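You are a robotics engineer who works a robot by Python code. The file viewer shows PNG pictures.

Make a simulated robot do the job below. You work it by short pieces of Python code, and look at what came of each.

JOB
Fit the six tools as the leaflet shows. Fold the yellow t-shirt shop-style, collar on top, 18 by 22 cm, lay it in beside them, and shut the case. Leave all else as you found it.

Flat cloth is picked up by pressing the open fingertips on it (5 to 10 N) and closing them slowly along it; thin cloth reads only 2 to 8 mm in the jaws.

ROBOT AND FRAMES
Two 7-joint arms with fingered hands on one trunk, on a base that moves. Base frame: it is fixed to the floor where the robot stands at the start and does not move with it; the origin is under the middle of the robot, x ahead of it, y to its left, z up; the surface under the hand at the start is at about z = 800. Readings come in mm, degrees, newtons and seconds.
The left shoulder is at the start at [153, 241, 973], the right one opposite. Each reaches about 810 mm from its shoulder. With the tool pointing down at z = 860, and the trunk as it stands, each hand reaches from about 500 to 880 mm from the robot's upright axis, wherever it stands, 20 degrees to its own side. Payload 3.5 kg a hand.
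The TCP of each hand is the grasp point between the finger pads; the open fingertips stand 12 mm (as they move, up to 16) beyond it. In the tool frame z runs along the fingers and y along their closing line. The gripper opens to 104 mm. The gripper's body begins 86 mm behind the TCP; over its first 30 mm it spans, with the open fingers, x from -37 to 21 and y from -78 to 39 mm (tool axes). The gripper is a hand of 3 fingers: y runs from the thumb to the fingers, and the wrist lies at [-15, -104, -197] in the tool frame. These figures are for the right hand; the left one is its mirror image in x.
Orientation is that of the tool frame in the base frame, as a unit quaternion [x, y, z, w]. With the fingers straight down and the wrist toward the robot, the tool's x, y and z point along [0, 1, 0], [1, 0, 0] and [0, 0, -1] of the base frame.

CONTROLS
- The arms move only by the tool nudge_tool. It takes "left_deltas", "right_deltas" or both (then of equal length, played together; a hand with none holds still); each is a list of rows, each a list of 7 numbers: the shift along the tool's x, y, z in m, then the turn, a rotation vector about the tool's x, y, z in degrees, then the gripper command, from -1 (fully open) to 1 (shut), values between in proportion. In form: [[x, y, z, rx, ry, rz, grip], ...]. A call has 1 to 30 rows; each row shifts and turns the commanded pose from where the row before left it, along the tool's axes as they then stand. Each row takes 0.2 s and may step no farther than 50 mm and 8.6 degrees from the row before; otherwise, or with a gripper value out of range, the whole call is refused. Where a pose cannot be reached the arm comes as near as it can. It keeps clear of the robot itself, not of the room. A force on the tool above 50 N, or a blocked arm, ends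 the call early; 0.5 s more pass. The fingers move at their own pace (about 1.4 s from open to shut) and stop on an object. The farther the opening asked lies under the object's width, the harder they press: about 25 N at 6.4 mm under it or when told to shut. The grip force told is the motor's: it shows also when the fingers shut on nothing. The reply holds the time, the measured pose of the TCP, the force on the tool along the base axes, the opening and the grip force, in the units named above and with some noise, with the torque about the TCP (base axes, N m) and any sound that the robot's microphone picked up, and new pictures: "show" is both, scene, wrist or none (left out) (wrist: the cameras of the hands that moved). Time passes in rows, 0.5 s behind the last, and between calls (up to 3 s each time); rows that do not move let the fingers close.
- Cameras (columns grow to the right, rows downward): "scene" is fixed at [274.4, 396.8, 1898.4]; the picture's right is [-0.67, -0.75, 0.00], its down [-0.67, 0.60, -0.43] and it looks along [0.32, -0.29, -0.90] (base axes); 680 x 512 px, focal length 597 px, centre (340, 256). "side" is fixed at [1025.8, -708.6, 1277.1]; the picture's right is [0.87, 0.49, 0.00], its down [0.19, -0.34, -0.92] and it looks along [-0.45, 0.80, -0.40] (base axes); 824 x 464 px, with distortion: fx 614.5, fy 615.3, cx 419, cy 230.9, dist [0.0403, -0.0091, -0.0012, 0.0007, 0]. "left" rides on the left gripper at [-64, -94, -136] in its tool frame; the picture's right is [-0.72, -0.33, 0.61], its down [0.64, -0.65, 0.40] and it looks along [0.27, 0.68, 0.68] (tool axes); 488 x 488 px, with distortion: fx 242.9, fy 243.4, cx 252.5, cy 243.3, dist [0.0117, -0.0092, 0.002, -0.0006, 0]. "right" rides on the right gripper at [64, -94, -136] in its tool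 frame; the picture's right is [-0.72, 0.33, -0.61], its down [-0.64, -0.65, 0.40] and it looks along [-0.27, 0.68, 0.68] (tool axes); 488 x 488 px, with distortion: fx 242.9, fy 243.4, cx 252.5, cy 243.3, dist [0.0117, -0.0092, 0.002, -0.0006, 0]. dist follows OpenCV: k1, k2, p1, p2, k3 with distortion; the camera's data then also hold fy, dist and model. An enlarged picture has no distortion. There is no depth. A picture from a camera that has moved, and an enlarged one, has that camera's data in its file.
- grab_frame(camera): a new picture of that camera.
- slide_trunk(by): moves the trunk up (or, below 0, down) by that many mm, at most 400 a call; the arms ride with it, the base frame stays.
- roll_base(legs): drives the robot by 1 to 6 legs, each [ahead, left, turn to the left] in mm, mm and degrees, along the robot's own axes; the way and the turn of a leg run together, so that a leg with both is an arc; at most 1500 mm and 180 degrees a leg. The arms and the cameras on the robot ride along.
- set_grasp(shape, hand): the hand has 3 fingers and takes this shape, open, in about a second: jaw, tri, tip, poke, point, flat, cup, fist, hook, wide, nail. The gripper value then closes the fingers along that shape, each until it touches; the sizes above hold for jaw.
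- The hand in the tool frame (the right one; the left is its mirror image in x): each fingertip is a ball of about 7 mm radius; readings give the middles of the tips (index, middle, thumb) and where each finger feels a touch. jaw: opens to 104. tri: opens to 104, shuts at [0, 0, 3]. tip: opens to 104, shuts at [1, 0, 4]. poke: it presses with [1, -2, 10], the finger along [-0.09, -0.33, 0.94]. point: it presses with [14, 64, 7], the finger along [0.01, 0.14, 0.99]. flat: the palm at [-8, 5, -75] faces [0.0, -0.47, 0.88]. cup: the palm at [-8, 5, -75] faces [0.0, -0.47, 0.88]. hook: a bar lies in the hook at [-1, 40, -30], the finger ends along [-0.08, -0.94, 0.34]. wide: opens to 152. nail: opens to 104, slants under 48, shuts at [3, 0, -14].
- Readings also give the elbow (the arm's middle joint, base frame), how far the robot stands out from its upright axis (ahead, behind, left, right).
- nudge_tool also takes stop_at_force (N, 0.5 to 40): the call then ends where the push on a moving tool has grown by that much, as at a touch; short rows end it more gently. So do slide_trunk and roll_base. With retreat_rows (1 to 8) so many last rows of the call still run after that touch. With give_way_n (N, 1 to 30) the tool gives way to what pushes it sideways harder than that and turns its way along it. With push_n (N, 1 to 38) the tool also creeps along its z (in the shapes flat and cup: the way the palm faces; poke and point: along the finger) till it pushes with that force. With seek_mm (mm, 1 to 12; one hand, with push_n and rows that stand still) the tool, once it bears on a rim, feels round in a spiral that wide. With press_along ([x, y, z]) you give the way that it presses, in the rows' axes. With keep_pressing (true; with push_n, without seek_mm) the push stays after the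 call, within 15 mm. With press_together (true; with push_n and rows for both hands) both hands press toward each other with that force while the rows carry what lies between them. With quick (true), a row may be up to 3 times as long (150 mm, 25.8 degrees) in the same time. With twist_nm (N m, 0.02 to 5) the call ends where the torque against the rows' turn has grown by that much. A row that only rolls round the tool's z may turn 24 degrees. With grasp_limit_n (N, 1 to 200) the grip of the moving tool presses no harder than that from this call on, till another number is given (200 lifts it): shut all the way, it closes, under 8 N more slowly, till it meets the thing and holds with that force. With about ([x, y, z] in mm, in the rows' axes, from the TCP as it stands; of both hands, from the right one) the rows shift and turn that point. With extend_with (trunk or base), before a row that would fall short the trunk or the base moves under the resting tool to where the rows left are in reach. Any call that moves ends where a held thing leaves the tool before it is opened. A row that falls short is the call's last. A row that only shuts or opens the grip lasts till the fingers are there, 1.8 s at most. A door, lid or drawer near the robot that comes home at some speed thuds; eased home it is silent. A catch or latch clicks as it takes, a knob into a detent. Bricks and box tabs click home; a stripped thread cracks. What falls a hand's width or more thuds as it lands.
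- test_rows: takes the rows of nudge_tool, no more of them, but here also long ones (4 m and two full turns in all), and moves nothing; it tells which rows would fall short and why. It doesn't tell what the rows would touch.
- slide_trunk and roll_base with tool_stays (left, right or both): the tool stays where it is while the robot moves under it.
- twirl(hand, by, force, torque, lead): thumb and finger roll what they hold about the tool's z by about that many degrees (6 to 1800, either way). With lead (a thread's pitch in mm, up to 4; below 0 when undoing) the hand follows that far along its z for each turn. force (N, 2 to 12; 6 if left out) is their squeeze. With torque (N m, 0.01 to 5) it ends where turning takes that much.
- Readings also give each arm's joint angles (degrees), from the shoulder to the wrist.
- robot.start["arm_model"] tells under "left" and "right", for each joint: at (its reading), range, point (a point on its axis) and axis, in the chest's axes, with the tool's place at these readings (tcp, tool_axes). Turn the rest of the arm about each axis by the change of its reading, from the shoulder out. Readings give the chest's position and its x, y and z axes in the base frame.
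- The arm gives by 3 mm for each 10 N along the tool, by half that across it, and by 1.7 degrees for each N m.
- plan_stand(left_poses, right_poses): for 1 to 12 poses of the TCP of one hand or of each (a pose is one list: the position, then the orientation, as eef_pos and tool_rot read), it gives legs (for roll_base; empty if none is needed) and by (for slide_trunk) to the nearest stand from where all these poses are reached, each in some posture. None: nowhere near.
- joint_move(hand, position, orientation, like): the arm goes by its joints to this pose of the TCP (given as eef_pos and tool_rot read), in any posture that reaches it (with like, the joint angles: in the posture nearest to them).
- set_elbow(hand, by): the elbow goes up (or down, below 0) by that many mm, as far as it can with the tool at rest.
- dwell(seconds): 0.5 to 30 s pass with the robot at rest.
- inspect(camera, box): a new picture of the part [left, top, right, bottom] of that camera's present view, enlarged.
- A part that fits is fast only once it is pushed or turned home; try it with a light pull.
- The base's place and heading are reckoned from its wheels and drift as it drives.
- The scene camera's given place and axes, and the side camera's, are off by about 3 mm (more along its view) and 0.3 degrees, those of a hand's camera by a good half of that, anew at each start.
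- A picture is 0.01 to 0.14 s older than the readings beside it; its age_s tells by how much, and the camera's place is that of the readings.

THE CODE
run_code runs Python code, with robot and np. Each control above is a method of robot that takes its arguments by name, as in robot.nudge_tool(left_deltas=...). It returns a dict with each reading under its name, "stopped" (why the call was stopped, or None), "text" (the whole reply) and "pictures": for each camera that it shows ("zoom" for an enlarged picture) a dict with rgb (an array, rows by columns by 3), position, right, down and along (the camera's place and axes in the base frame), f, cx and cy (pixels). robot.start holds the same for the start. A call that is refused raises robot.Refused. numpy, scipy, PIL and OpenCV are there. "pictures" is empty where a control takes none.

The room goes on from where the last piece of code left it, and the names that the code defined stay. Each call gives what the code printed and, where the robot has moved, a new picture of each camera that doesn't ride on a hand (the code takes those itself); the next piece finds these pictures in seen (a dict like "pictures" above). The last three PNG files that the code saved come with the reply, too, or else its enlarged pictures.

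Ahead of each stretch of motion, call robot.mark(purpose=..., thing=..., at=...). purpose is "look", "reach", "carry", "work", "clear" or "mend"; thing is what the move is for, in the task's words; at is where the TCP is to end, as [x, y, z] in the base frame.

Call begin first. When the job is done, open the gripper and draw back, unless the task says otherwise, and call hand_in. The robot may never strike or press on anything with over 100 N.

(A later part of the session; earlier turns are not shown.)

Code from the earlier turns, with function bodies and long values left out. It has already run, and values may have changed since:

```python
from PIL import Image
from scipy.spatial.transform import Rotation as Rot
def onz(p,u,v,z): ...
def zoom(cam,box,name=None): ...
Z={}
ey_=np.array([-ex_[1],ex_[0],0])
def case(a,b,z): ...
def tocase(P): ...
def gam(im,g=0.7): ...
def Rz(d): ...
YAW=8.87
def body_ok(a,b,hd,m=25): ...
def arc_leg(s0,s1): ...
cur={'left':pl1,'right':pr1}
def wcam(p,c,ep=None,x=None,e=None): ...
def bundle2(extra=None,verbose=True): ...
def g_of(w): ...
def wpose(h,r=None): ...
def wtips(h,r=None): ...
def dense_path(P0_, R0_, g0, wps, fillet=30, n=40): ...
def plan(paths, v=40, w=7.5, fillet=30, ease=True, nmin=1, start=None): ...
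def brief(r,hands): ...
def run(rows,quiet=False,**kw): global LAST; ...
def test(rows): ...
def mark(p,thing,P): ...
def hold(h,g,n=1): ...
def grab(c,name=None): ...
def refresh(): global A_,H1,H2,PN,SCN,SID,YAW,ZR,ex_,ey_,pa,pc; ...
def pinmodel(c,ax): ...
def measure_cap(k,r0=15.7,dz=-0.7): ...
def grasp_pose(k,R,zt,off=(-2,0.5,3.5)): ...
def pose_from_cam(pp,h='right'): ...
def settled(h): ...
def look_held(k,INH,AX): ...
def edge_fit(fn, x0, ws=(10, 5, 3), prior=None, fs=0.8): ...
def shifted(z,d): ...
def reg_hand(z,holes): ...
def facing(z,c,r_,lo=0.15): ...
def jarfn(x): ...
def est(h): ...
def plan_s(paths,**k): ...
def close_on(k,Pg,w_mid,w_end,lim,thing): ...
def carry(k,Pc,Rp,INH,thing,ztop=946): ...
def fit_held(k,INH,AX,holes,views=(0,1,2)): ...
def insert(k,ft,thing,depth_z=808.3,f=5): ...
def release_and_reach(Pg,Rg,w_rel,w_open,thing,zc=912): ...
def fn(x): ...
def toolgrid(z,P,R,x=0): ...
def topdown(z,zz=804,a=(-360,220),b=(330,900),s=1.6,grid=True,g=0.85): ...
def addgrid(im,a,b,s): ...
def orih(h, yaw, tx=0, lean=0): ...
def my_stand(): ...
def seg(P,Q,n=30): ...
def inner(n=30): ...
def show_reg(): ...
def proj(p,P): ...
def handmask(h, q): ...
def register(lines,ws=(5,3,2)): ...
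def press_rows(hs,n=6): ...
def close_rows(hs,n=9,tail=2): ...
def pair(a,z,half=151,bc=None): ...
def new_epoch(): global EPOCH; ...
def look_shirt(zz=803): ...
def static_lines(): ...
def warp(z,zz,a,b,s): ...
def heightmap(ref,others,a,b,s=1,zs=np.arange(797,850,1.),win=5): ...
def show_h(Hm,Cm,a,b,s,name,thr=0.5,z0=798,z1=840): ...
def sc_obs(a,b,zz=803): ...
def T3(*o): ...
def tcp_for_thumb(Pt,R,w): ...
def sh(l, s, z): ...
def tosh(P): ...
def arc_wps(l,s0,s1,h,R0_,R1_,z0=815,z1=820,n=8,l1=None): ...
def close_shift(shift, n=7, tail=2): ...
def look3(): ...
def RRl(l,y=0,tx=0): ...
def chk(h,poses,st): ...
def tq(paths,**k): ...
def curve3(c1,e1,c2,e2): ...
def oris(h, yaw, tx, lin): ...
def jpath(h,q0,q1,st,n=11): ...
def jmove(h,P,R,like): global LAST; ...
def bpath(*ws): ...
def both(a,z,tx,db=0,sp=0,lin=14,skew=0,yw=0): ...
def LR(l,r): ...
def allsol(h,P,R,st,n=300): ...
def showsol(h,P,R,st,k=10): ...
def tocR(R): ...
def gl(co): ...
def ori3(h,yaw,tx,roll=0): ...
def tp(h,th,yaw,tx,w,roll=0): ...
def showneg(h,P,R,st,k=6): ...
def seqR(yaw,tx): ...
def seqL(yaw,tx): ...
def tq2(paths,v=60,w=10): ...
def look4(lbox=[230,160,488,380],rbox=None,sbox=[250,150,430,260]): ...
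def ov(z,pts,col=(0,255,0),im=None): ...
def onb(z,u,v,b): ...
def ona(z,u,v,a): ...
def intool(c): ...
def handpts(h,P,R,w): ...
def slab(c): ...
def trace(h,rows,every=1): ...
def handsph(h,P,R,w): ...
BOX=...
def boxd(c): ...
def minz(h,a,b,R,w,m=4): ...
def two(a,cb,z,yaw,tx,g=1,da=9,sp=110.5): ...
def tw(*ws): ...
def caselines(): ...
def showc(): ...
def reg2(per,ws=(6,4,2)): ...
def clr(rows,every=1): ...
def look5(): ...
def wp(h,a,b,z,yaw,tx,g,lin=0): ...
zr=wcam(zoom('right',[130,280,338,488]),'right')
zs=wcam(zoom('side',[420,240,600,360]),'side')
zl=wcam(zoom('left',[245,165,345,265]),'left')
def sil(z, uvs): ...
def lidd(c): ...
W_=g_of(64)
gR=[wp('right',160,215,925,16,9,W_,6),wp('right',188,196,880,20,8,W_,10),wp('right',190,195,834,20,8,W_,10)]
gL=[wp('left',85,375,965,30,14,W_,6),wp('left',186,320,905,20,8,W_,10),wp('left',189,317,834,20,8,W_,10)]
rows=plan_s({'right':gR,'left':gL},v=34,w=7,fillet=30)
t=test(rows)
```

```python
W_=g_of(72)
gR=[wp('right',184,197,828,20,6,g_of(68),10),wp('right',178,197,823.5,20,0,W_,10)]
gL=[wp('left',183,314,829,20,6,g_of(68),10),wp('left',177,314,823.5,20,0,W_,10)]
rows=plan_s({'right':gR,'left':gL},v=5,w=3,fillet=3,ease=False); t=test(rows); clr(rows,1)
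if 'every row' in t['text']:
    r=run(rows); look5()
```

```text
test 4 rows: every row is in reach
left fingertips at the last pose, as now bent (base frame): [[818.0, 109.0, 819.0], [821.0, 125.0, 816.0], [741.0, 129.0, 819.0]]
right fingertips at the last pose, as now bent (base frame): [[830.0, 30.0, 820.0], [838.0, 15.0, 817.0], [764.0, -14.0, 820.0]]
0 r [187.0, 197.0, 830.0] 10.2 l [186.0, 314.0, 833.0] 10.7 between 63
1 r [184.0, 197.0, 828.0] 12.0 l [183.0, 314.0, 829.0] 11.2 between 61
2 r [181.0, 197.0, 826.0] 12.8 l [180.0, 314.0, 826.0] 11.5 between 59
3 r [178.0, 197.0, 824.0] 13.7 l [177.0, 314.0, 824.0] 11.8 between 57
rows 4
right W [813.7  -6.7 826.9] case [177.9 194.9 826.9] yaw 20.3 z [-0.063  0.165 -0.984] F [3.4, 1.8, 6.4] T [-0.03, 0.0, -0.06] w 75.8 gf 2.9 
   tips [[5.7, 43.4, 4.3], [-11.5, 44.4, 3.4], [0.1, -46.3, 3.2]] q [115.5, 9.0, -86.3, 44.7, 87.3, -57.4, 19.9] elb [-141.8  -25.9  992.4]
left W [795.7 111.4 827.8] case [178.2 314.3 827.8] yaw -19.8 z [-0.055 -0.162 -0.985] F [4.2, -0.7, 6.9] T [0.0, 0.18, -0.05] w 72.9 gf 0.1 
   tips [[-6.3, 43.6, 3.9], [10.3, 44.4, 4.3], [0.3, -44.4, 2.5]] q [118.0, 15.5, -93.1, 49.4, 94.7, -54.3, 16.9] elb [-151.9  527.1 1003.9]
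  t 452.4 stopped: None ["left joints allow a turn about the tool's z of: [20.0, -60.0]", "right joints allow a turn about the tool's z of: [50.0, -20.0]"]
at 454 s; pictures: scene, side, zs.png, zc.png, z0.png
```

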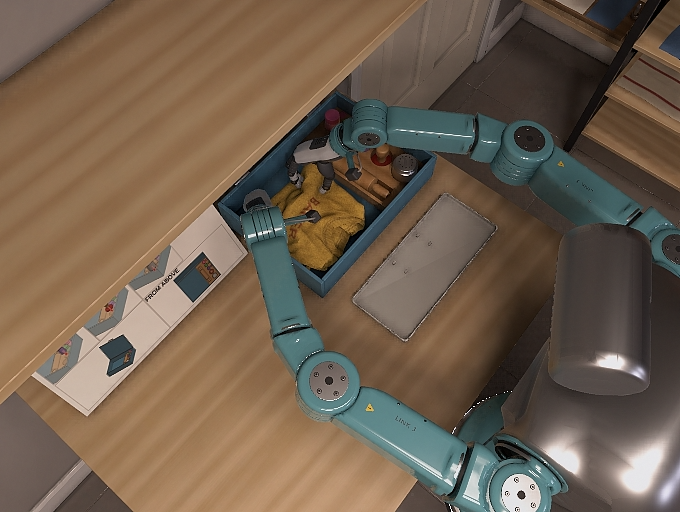

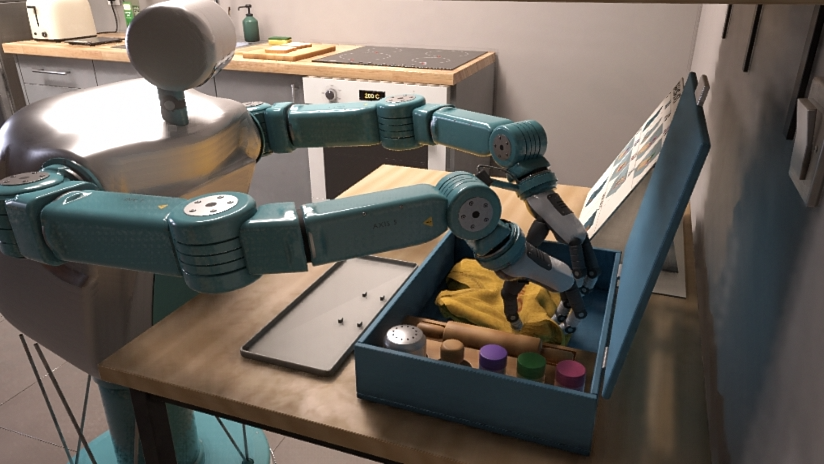

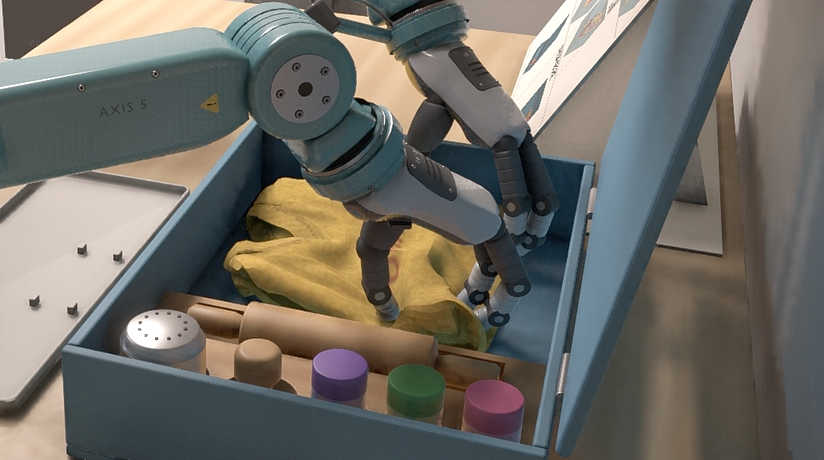

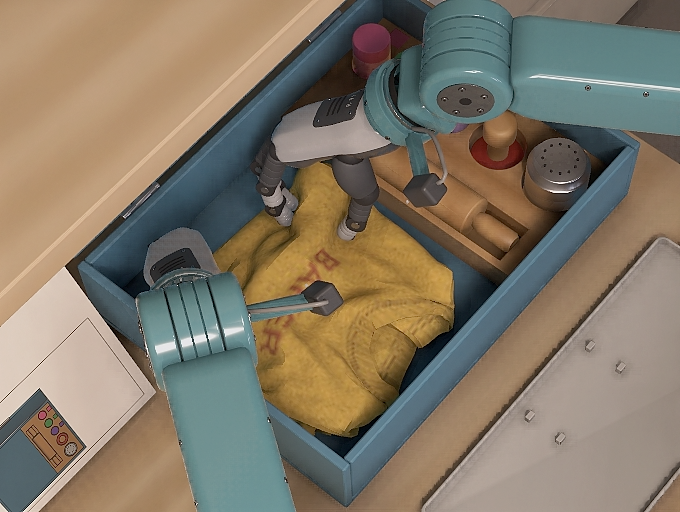

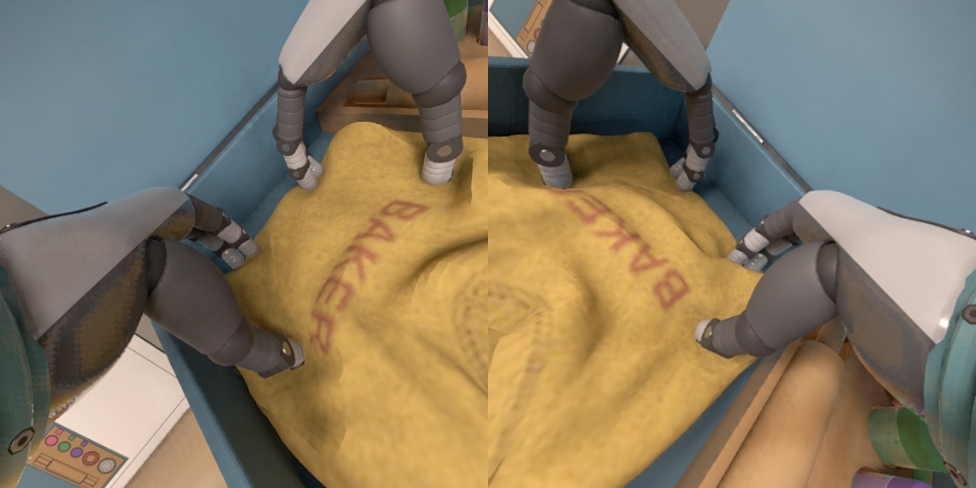

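```python
r=run(close_rows(['right','left'],n=9,tail=3),push_n=5)
pR=tocase(est('right')[0]); pL=tocase(est('left')[0]); print(pR,pL)
upp={'right':[wp('right',pR[0]-12,pR[1],pR[2]+50,20,2,1,10)],'left':[wp('left',pL[0]-12,pL[1],pL[2]+50,20,2,1,10)]}
rows=plan_s(upp,v=12,w=3)
mark('mend','yellow t-shirt',upp['right'][0][0])
r=run(rows); look5()
```

```text
rows 12
right W [812.4  -6.1 824.7] case [176.7 195.6 824.7] yaw 20.3 z [-0.062  0.167 -0.984] F [-0.1, 0.8, 6.8] T [0.02, 0.07, 0.01] w 11.7 gf 25.1 
   tips [[5.0, 12.1, 2.9], [-9.8, 13.7, 3.6], [1.8, -9.4, 1.8]] q [115.2, 9.1, -86.3, 45.1, 87.1, -57.2, 20.1] elb [-143.   -29.3  990.9]
left W [794.7 111.1 826.6] case [177.2 314.1 826.6] yaw -20.0 z [-0.049 -0.161 -0.986] F [2.2, -1.3, 5.3] T [-0.05, -0.1, -0.02] w 11.2 gf 24.7 
   tips [[-7.2, 11.7, 2.8], [10.8, 14.7, 4.1], [-0.9, -8.5, 1.1]] q [117.9, 15.8, -93.0, 50.3, 94.2, -53.8, 17.5] elb [-154.2  531.1  997.2]
  t 459.6 stopped: None ['left_mean force: [1.32, -1.01, 5.17]', 'right_mean force: [0.43, 1.39, 4.99]', "left joints allow a turn about the tool's z of: [20.0, -60.0]", "right joints allow a turn about the tool's z of: [50.0, -20.0]"]
[177.4 196.6 824. ] [177.1 314.1 827.1]
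rows 6
right W [802.6  -7.  871.6] case [166.8 196.3 871.6] yaw 19.6 z [-0.023  0.172 -0.985] F [-0.2, 1.4, 0.0] T [0.05, 0.03, 0.03] w 8.4 gf 24.9 
   tips [[5.0, 10.1, 4.3], [-12.1, 12.0, 2.8], [1.2, -8.6, 2.4]] q [119.4, 12.9, -85.2, 53.7, 84.7, -60.0, 26.5] elb [-146.5  -47.1 1013.8]
left W [784.3 109.8 874.1] case [166.7 314.5 874.1] yaw -19.5 z [-0.03  -0.18  -0.983] F [0.5, -1.0, -0.3] T [-0.05, 0.0, -0.02] w 8.3 gf 25.0 
   tips [[-9.1, 10.5, 2.7], [11.5, 12.6, 4.4], [-0.8, -7.9, 2.0]] q [122.2, 18.9, -91.2, 56.1, 93.2, -57.3, 21.7] elb [-157.3  542.3 1021.8]
  t 461.7 stopped: None ["left joints allow a turn about the tool's z of: [30.0, -60.0]", "right joints allow a turn about the tool's z of: [50.0, -30.0]"]
at 462 s; pictures: scene, side, zs.png, zc.png, z0.png
```

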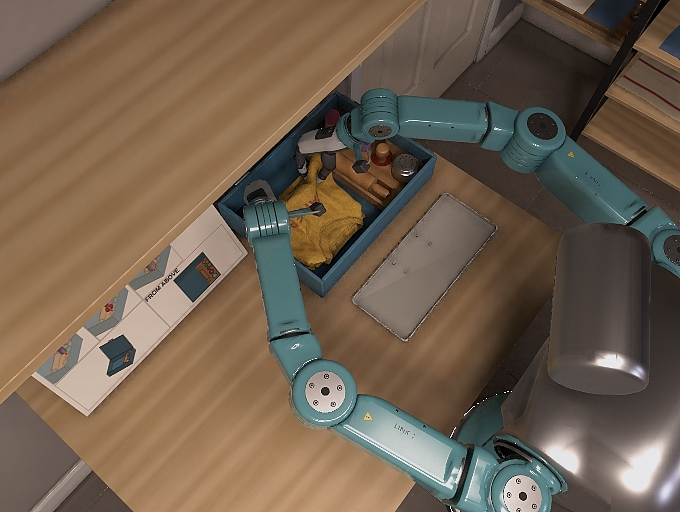

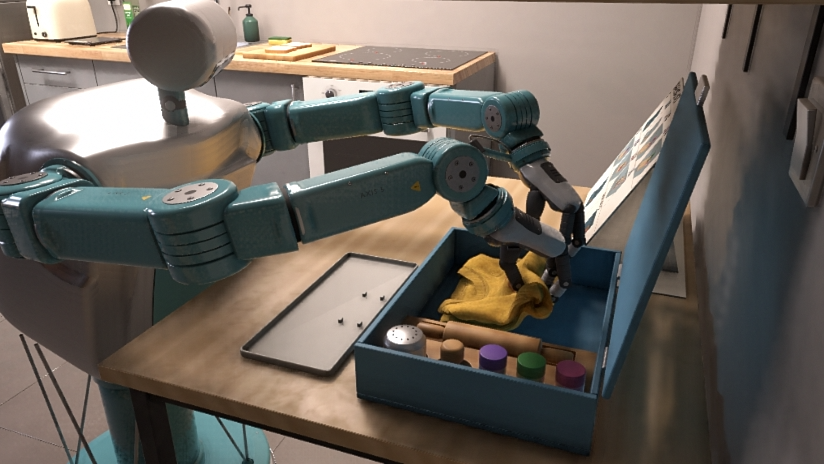

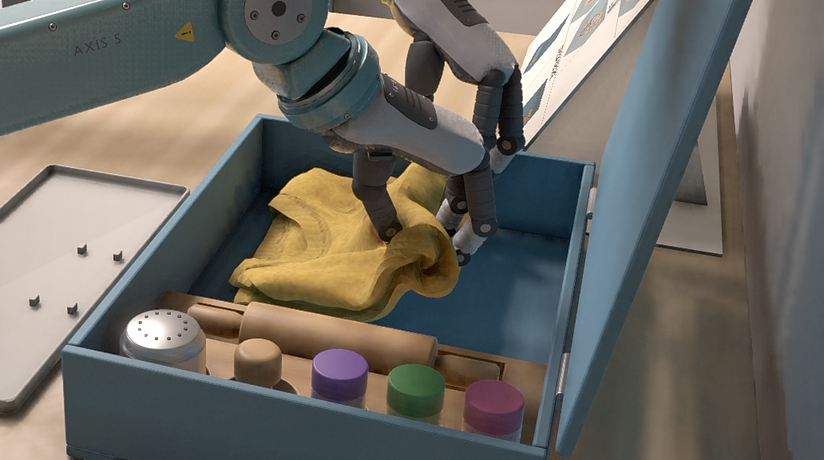

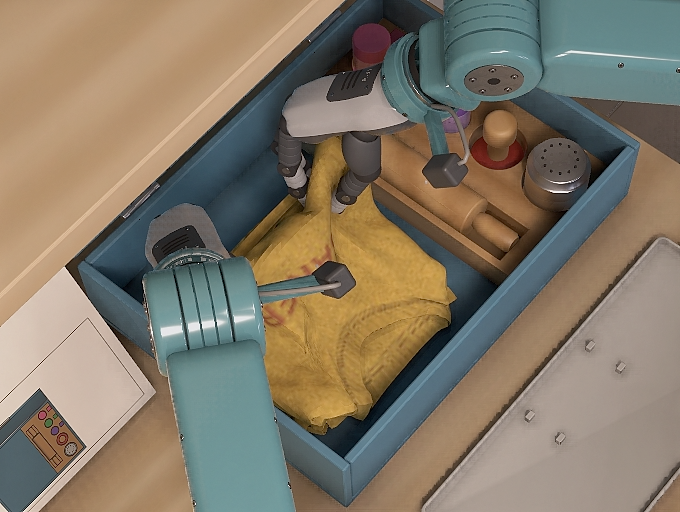

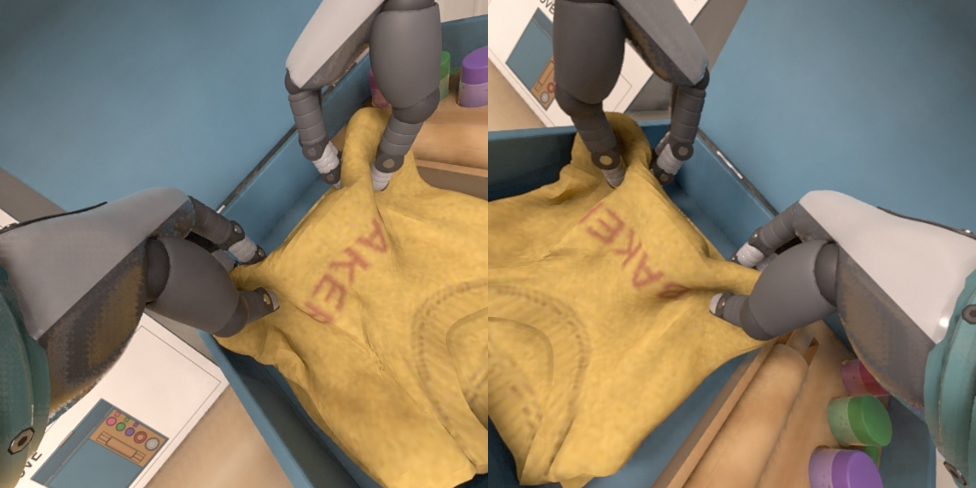

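```python
def tw2(a,cb,z,yaw,tx,g=1,lin=0,sp=118,da=0):
    return {'right':wp('right',a,cb-sp/2,z,yaw,tx,g,lin),'left':wp('left',a+da,cb+sp/2,z,yaw,tx,g,lin)}
lf=[tw2(150,255,950,22,14,lin=10),tw2(155,253,1072,24,28,lin=10)]
rows=plan_s(tw(*lf),v=24,w=5,fillet=40); t=test(rows); clr(rows,3)
for h in('right','left'):
    c,rad=handsph(h,*lf[-1][h][:2],8); top_=c[:,2]+rad; print(h,top_[c[:,0]+rad>58].max())
if 'every row' in t['text']:
    mark('mend','yellow t-shirt',lf[-1]['right'][0])
    r=run(rows)
    grab('left');grab('right'); Z['s']=wcam(zoom('side',[420,60,680,330],'zs.png'),'side')
    Image.fromarray(np.hstack([gam(cur['left']['rgb'],0.7),gam(cur['right']['rgb'],0.7)])).save('z0.png')
```

```text
test 10 rows: every row is in reach
left fingertips at the last pose, as now bent (base frame): [[768.0, 105.0, 1074.0], [775.0, 124.0, 1071.0], [753.0, 116.0, 1065.0]]
right fingertips at the last pose, as now bent (base frame): [[782.0, 9.0, 1073.0], [793.0, -4.0, 1072.0], [769.0, -3.0, 1065.0]]
0 r [165.0, 196.0, 884.0] 46.6 l [164.0, 314.0, 886.0] 30.0 between 70
3 r [152.0, 196.0, 952.0] 99.7 l [152.0, 314.0, 952.0] 75.2 between 78
6 r [153.0, 195.0, 1022.0] 164.4 l [153.0, 313.0, 1022.0] 140.4 between 83
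9 r [155.0, 194.0, 1072.0] 207.6 l [155.0, 312.0, 1072.0] 188.0 between 85
right 1208.7
left 1208.7
rows 10
right W [ 789.6  -10.4 1071.8] case [ 153.5  194.9 1071.8] yaw 18.5 z [ 0.362  0.332 -0.871] F [-0.3, 0.5, 0.4] T [-0.03, 0.02, 0.0] w 8.0 gf 24.7 
   tips [[5.2, 10.6, 4.0], [-12.1, 12.0, 2.8], [1.7, -8.3, 1.8]] q [133.7, 22.8, -81.4, 70.9, 76.4, -52.6, 39.9] elb [-178.  -102.3 1082.1]
left W [ 773.9  105.7 1069.5] case [ 155.8  312.1 1069.5] yaw -18.8 z [ 0.359 -0.328 -0.874] F [0.3, -0.9, -0.5] T [0.01, 0.03, -0.03] w 7.9 gf 25.0 
   tips [[-5.4, 12.0, 4.6], [12.3, 12.0, 3.6], [-0.9, -6.8, 2.8]] q [136.8, 28.2, -87.5, 71.6, 85.4, -48.3, 33.5] elb [-196.9  588.4 1088. ]
  t 464.6 stopped: None ["left joints allow a turn about the tool's z of: [50.0, -80.0]", "right joints allow a turn about the tool's z of: [80.0, -50.0]"]
at 466 s; pictures: scene, side, zs.png, z0.png
```

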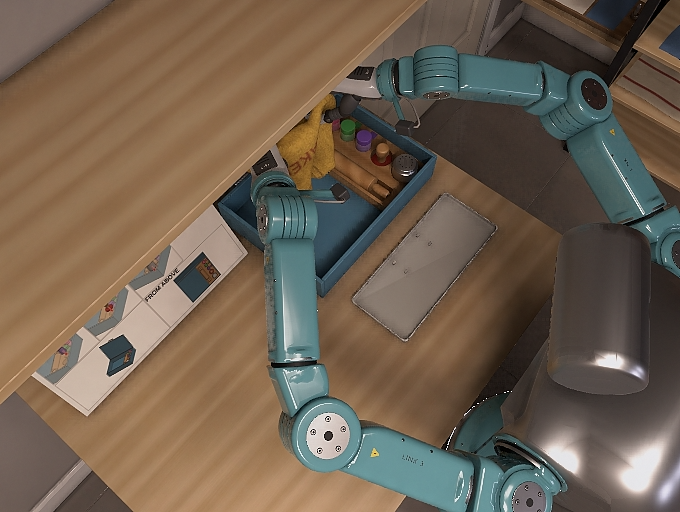

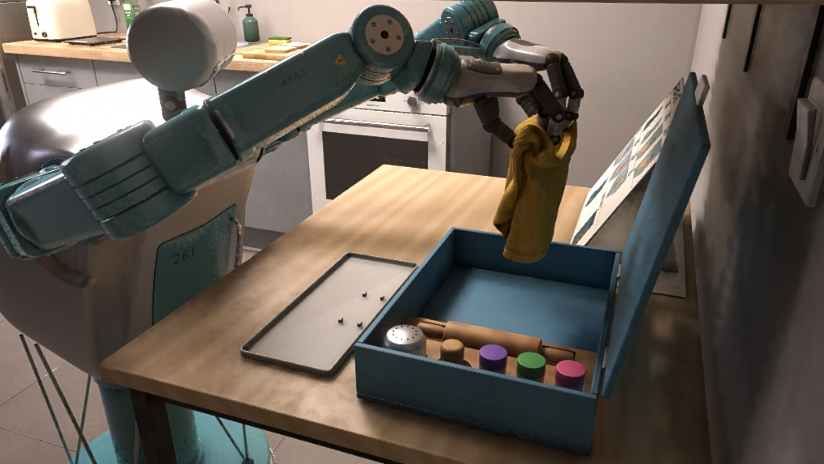

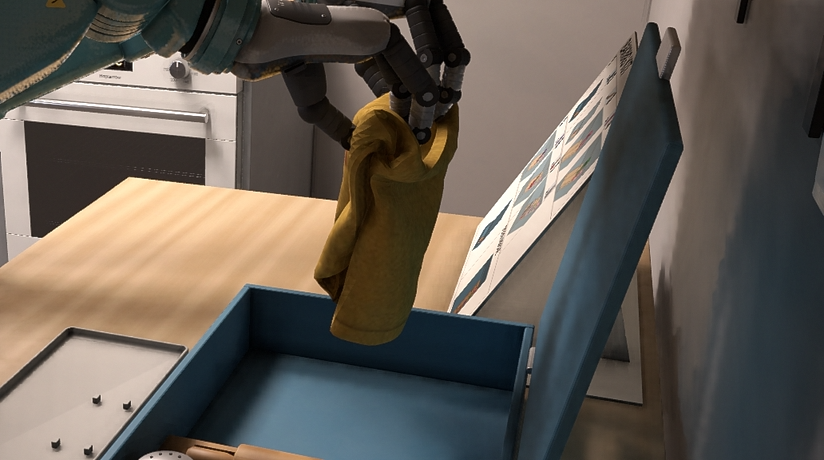

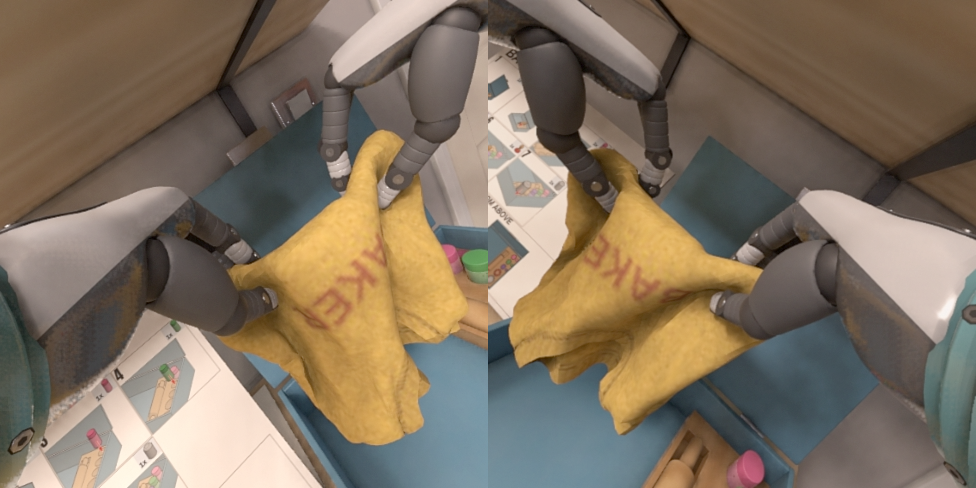

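```python
Ss=Z['s']; Lc=wcam(cur['left'],'left'); Rc=wcam(cur['right'],'right')
print([onb(Ss,365,343,b).tolist() for b in(165,185,205)],[onb(Ss,316,276,b).tolist() for b in(165,300)])
print(T3((Lc,440,335),(Rc,622-488,435)),T3((Lc,375,443),(Rc,520-488,366)))
zb=min(onb(Ss,365,343,205)[2],T3((Lc,375,443),(Rc,520-488,366))[0][2])
s0=my_stand(); s1=(-690,535,0); leg=arc_leg(s0,s1); print(leg,body_ok(*s1),zb)
if zb>884:
    mark('mend','yellow t-shirt',case(66,503,1072))
    r=robot.roll_base(legs=[leg]); LAST=r; new_epoch(); brief(r,['right','left']); print(my_stand())
    grab('left');grab('right'); Z['s']=wcam(zoom('side',[380,40,640,290],'zs.png'),'side')
    Image.fromarray(np.hstack([gam(cur['left']['rgb'],0.7),gam(cur['right']['rgb'],0.7)])).save('z0.png')
```

```text
[[155.4, 165.0, 930.3], [151.9, 185.0, 920.4], [148.4, 205.0, 910.5]] [[116.1, 165.0, 978.1], [84.8, 300.0, 920.6]]
(array([148.3, 193.7, 895.1]), [5.0, 5.0]) (array([138. , 314.2, 873.4]), [9.2, 9.2])
[-86.84437266100694, 308.75685080462506, -0.46637015146449906] 146.0 873.4
at 466 s; pictures: none, as the robot has not moved
```

```python
zl=wcam(zoom('left',[320,290,488,458]),'left'); zr=wcam(zoom('right',[10,290,178,458]),'right')
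Image.fromarray(np.hstack([gam(zl['rgb'],0.6),gam(zr['rgb'],0.6)])).save('a1.png')
```

```text
at 466 s; pictures: a1.png
```

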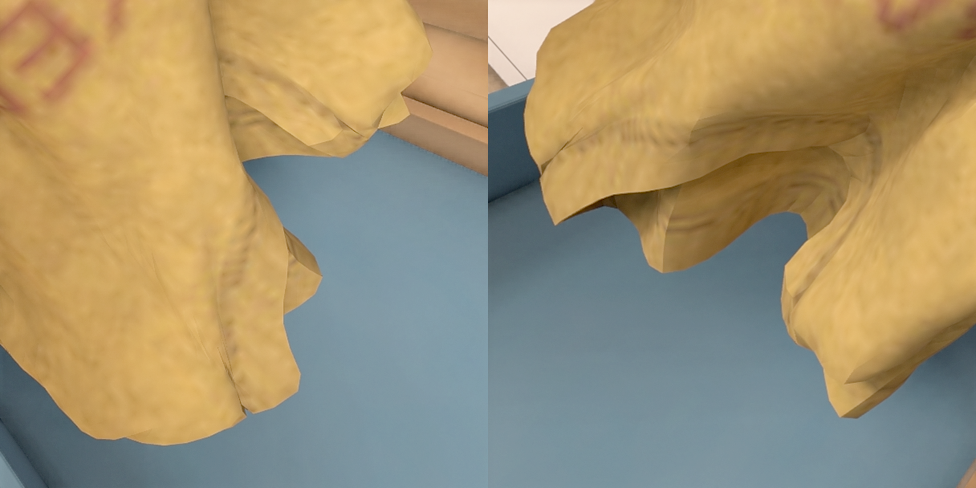

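```python
pts=[T3((zl,299,385),(zr,67,225)),T3((zl,321,277),(zr,175,272)),T3((zl,245,412),(zr,53,170)),T3((zl,345,156),(zr,305,340)),T3((zl,409,112),(zr,358,417))]
print(pts); zb=min(p[0][2] for p in pts)
if zb>882:
    mark('mend','yellow t-shirt',case(66,503,1072))
    r=robot.roll_base(legs=[leg]); LAST=r; new_epoch(); brief(r,['right','left']); print(my_stand())
    grab('left');grab('right'); Z['s']=wcam(zoom('side',[380,40,640,290],'zs.png'),'side')
    Image.fromarray(np.hstack([gam(cur['left']['rgb'],0.7),gam(cur['right']['rgb'],0.7)])).save('z0.png')
```

```text
[(array([100.4, 282.4, 933.9]), [1.0, 1.0]), (array([112. , 255.3, 932.6]), [0.7, 0.7]), (array([103.6, 297.1, 937.9]), [0.8, 0.8]), (array([127.6, 218.1, 929.2]), [1.6, 1.6]), (array([126. , 192.4, 924.8]), [0.5, 0.5])]
right W [ 655.6  281.9 1073.4] case [  66.   504.4 1073.4] yaw 18.5 z [ 0.364  0.328 -0.872] F [-0.9, 0.3, -0.6] T [-0.06, 0.06, 0.0] w 8.0 gf 25.2 
   tips [[5.2, 10.6, 4.0], [-12.1, 12.0, 2.8], [1.7, -8.3, 1.8]] q [133.7, 22.8, -81.4, 70.9, 76.3, -52.6, 39.9] elb [-264.7  210.2 1082. ]
left W [ 639.8  399.4 1070.2] case [  68.4  622.8 1070.2] yaw -19.0 z [ 0.36  -0.332 -0.872] F [-0.2, -0.2, 0.3] T [-0.05, -0.01, -0.02] w 7.9 gf 25.2 
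   tips [[-5.4, 12.0, 4.6], [12.3, 12.0, 3.6], [-0.9, -6.8, 2.8]] q [136.7, 28.2, -87.4, 71.5, 85.4, -48.3, 33.5] elb [-278.2  898.3 1089.3]
  t 468.2 stopped: None []
(np.float64(-687.6), np.float64(543.2), np.float64(0.1663701514644984))
at 469 s; pictures: scene, side, zs.png, z0.png
```

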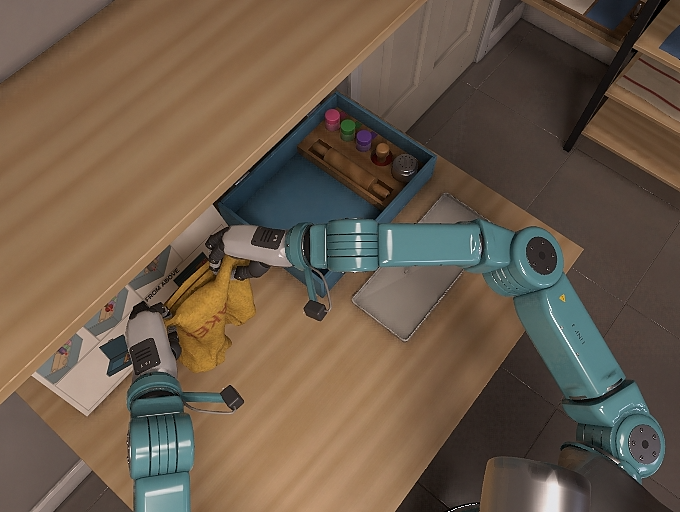

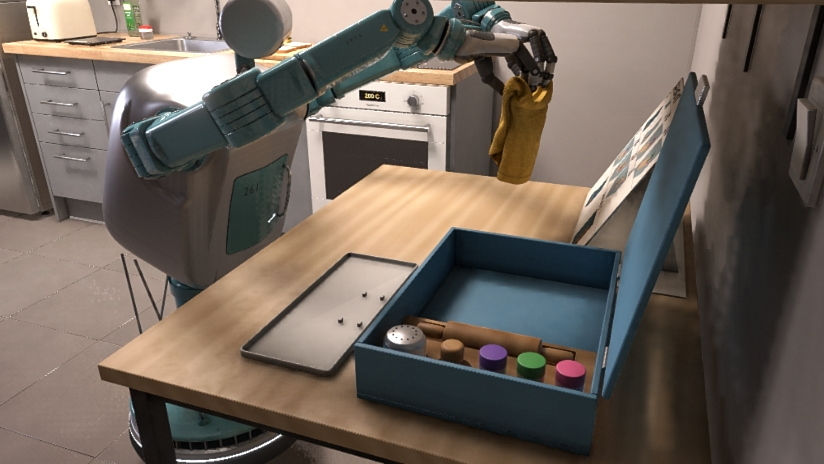

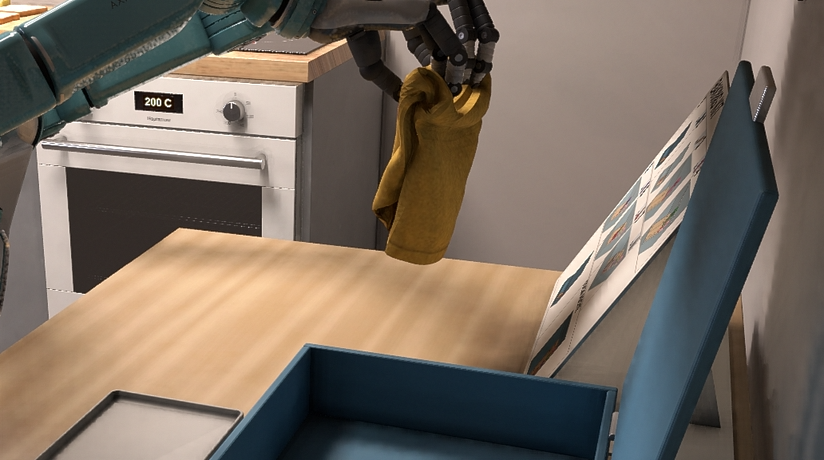

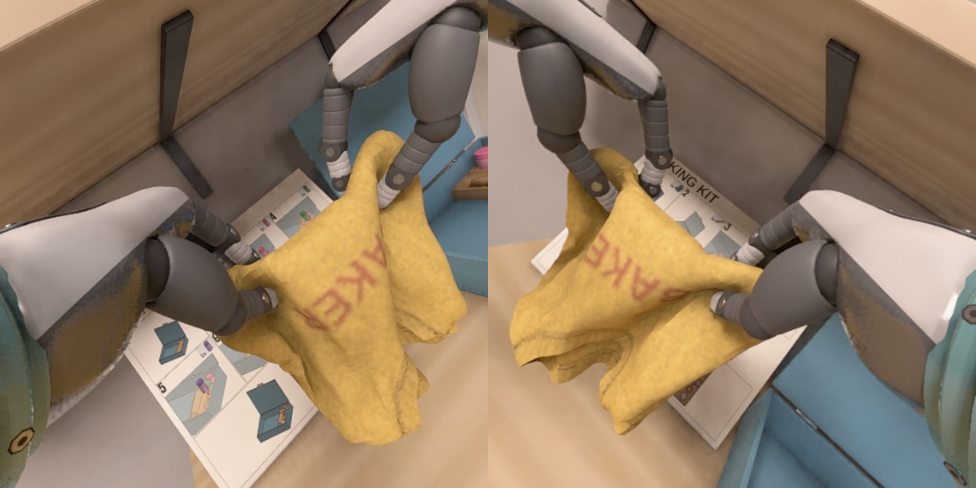

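```python
def pitch(R,deg):
    # turn about the table's b axis; positive swings the fingers forward/up
    return Rot.from_rotvec(-np.radians(deg)*ey_).as_matrix()@R
RH={h:oris(h,24*(1 if h=='right' else -1),28,10) for h in('right','left')}
def tw3(a,cb,z,pt,g=1,sp=118): return {'right':(case(a,cb-sp/2,z),pitch(RH['right'],pt),g),'left':(case(a,cb+sp/2,z),pitch(RH['left'],pt),g)}
print(tocR(pitch(RH['right'],30)).T.round(2))
dn=[tw3(112,548,975,30)]
rest=[tw3(60,545,935,28),tw3(-10,545,880,15),tw3(-60,545,835,0)]
tq2(tw(*(dn+rest)))
rows=plan_s(tw(*dn),v=20,w=4); t=test(rows)
if 'every row' in t['text']:
    mark('mend','yellow t-shirt',dn[-1]['right'][0])
    r=run(rows)
    grab('left');grab('right'); Z['s']=wcam(zoom('side',[400,70,640,260],'zs.png'),'side')
    Image.fromarray(np.hstack([gam(cur['left']['rgb'],0.7),gam(cur['right']['rgb'],0.7)])).save('z0.png')
```

```text
[[-0.43  0.9  -0.05]
 [ 0.5   0.28  0.82]
 [ 0.75  0.33 -0.57]]
8 every row is in reach
test 9 rows: every row is in reach
left fingertips at the last pose, as now bent (base frame): [[679.0, 392.0, 982.0], [683.0, 408.0, 983.0], [668.0, 400.0, 968.0]]
right fingertips at the last pose, as now bent (base frame): [[693.0, 294.0, 981.0], [702.0, 280.0, 983.0], [685.0, 283.0, 966.0]]
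rows 9
right W [702.8 273.3 974.7] case [111.2 488.6 974.7] yaw 29.6 z [ 0.755  0.327 -0.569] F [-0.3, 0.8, -0.2] T [-0.02, 0.05, 0.01] w 7.6 gf 24.6 
   tips [[5.2, 10.6, 4.0], [-10.8, 12.9, 4.3], [1.6, -8.7, 1.8]] q [105.7, 30.9, -75.2, 87.9, 8.5, -31.3, 69.1] elb [-260.   170.1  948.8]
left W [686.1 389.6 975.7] case [112.6 606.1 975.7] yaw -30.0 z [ 0.75  -0.331 -0.573] F [-0.3, -0.1, -1.1] T [-0.02, 0.04, 0.0] w 7.0 gf 25.2 
   tips [[-5.4, 12.0, 4.6], [12.4, 13.2, 4.9], [-2.3, -5.9, 1.0]] q [108.2, 32.8, -78.6, 87.9, 9.0, -29.1, 71.7] elb [-264.3  919.5  958.4]
  t 472.6 stopped: None ["left joints allow a turn about the tool's z of: [100.0, -160.0]", "right joints allow a turn about the tool's z of: [150.0, -100.0]"]
at 473 s; pictures: scene, side, zs.png, z0.png
```

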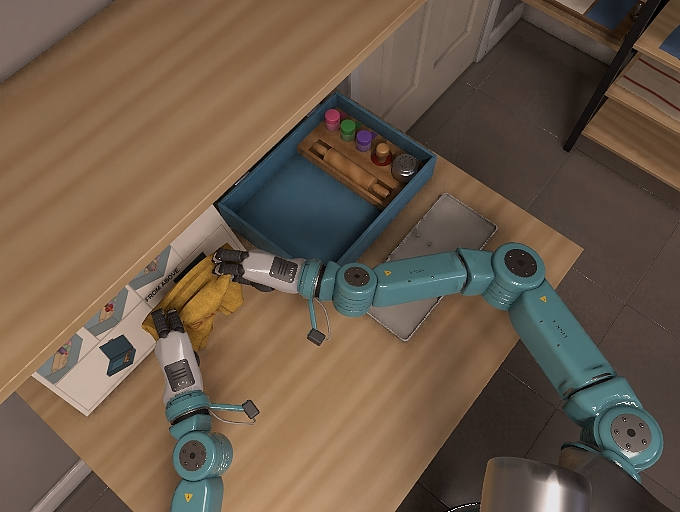

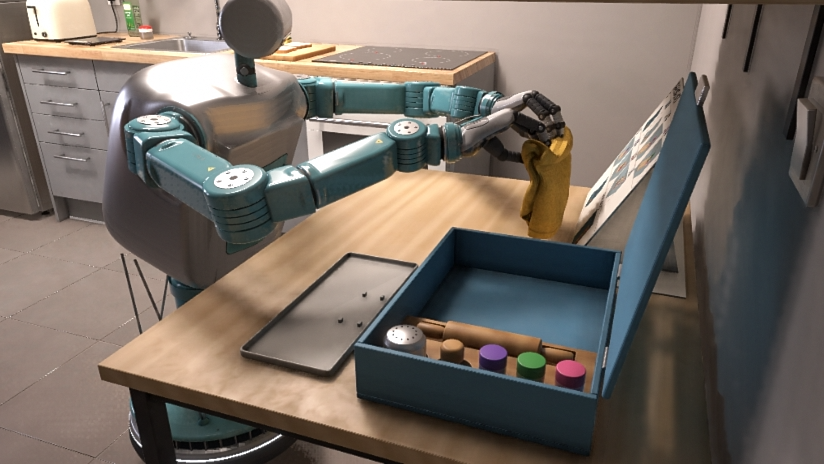

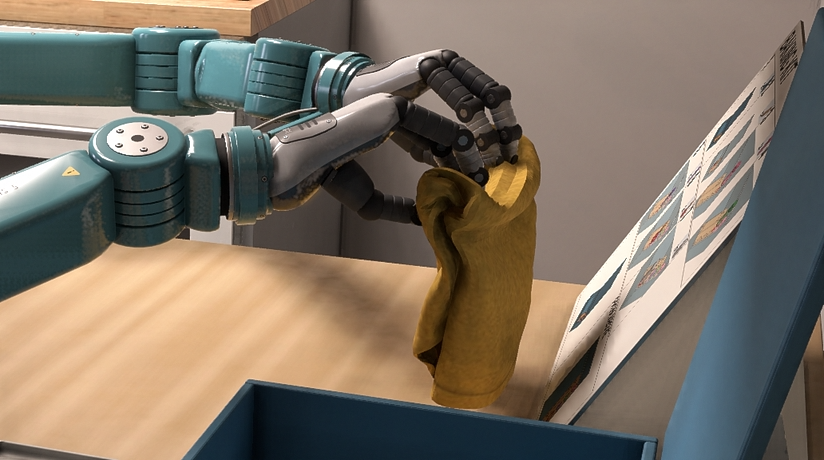

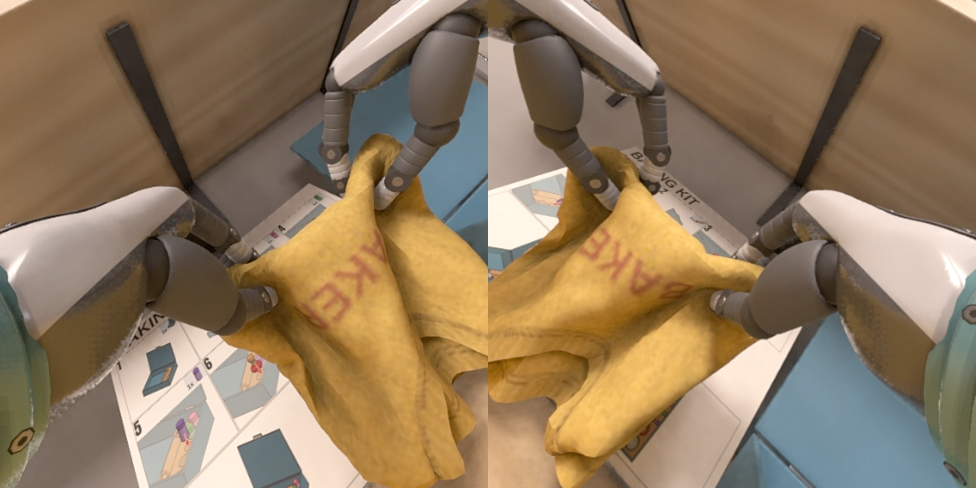

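```python
Ss=Z['s']; Lc=wcam(cur['left'],'left'); Rc=wcam(cur['right'],'right')
zl=wcam(zoom('left',[320,320,488,488]),'left'); zr=wcam(zoom('right',[0,320,168,488]),'right')
Image.fromarray(np.hstack([gam(zl['rgb'],0.6),gam(zr['rgb'],0.6)])).save('a1.png')
zs=wcam(zoom('side',[490,150,610,250]),'side'); Image.fromarray(gam(zs['rgb'],0.55)).save('a2.png')
print([onb(Ss,465,406,b).tolist() for b in(455,475)],[onb(Ss,434,400,b).tolist() for b in(455,475)],[onb(Ss,415,350,b).tolist() for b in(470,590)])
print('collar L',T3((Lc,463,472),(Rc,0,392)),'collar back',T3((Lc,474,420),(Rc,508-488,402)))
```

```text
[[135.7, 455.0, 838.0], [132.8, 475.0, 829.1]] [[113.3, 455.0, 839.2], [110.0, 475.0, 830.4]] [[94.4, 470.0, 869.6], [72.5, 590.0, 821.0]]
collar L (array([131.6, 579.6, 801.3]), [4.2, 4.2]) collar back (array([115.3, 554.5, 824.4]), [1.1, 1.1])
at 473 s; pictures: a1.png, a2.png
```

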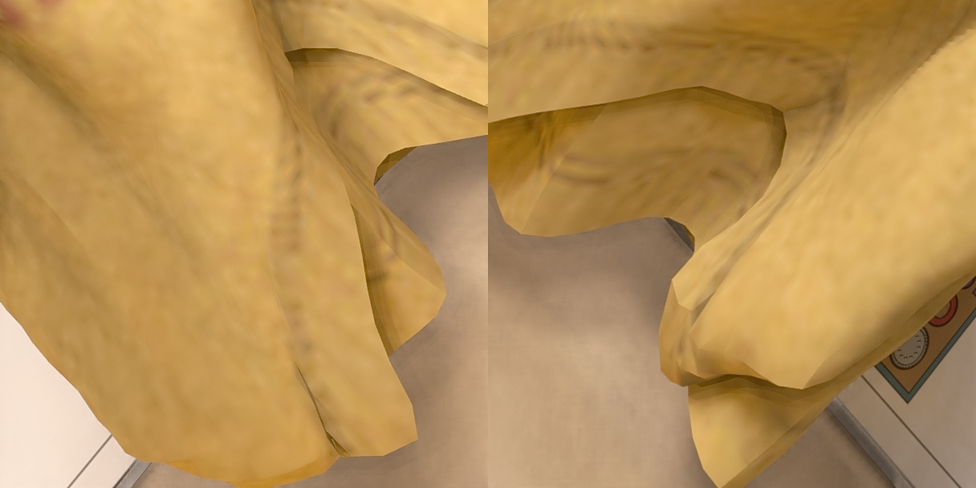

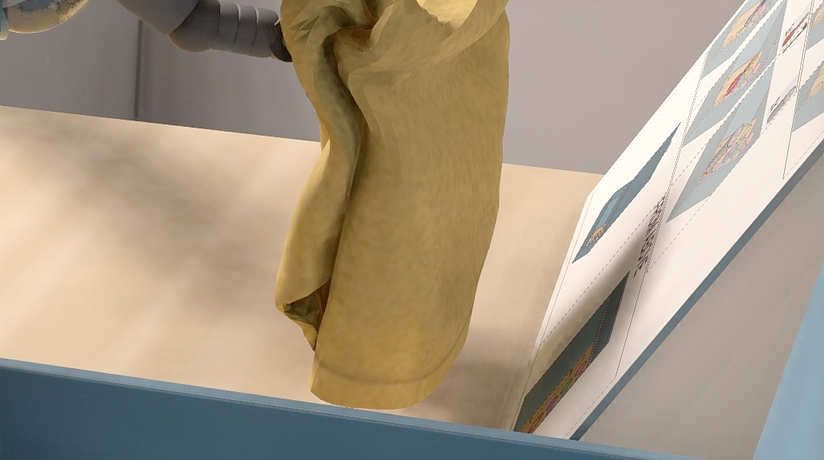

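```python
ld=[tw3(98,546,953,30),tw3(52,545,944,30),tw3(6,545,917,27),tw3(-32,545,878,21),tw3(-56,545,832,14)]
rows=plan_s(tw(*ld),v=16,w=4,fillet=10); t=test(rows); clr(rows,4)
for h in('right','left'):
    c,rad=handsph(h,*ld[-1][h][:2],40); print(h,(c[:,2]-rad).min())
if 'every row' in t['text']:
    mark('mend','yellow t-shirt',ld[-1]['right'][0])
    r=run(rows)
    grab('left');grab('right'); Z['s']=wcam(zoom('side',[380,130,620,270],'zs.png'),'side')
    Z['sc']=wcam(zoom('scene',[130,240,400,470],'zc.png'),'scene')
    Image.fromarray(np.hstack([gam(cur['left']['rgb'],0.7),gam(cur['right']['rgb'],0.7)])).save('z0.png')
```

```text
test 16 rows: every row is in reach
left fingertips at the last pose, as now bent (base frame): [[515.0, 363.0, 836.0], [521.0, 379.0, 835.0], [500.0, 370.0, 826.0]]
right fingertips at the last pose, as now bent (base frame): [[529.0, 265.0, 837.0], [539.0, 252.0, 837.0], [517.0, 254.0, 826.0]]
0 r [108.0, 488.0, 968.0] 90.8 l [108.0, 606.0, 968.0] 239.5 between 85
4 r [53.0, 486.0, 943.0] 93.3 l [53.0, 604.0, 943.0] 229.7 between 85
8 r [-0.0, 486.0, 910.0] 100.4 l [-0.0, 604.0, 910.0] 222.0 between 85
12 r [-40.0, 486.0, 862.0] 102.7 l [-40.0, 604.0, 862.0] 222.1 between 85
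15 r [-56.0, 486.0, 832.0] 101.0 l [-56.0, 604.0, 832.0] 224.7 between 85
right 801.5999999999999
left 801.5999999999999
rows 16
right W [536.8 244.9 833.2] case [-57.2 486.  833.2] yaw 22.8 z [ 0.566  0.334 -0.754] F [-0.3, 0.7, 0.2] T [0.0, -0.04, 0.01] w 7.6 gf 25.3 
   tips [[5.2, 10.6, 4.0], [-11.2, 11.9, 3.7], [1.6, -8.7, 1.8]] q [90.1, 44.9, -78.0, 126.8, 4.6, -55.6, 77.7] elb [-310.8  107.7  889.2]
left W [519.7 361.4 831.6] case [-56.1 603.8 831.6] yaw -22.2 z [ 0.566 -0.335 -0.753] F [0.2, -1.4, 0.7] T [0.01, 0.0, -0.01] w 7.0 gf 25.3 
   tips [[-5.4, 12.0, 4.6], [12.4, 13.2, 4.9], [-1.9, -6.4, 0.9]] q [91.2, 46.1, -79.5, 126.7, 4.2, -54.3, 79.4] elb [-316.   982.   897.2]
  t 476.3 stopped: None ["left joints allow a turn about the tool's z of: [330.0, -70.0]", "right joints allow a turn about the tool's z of: [70.0, -330.0]"]
at 476 s; pictures: scene, side, zs.png, zc.png, z0.png
```

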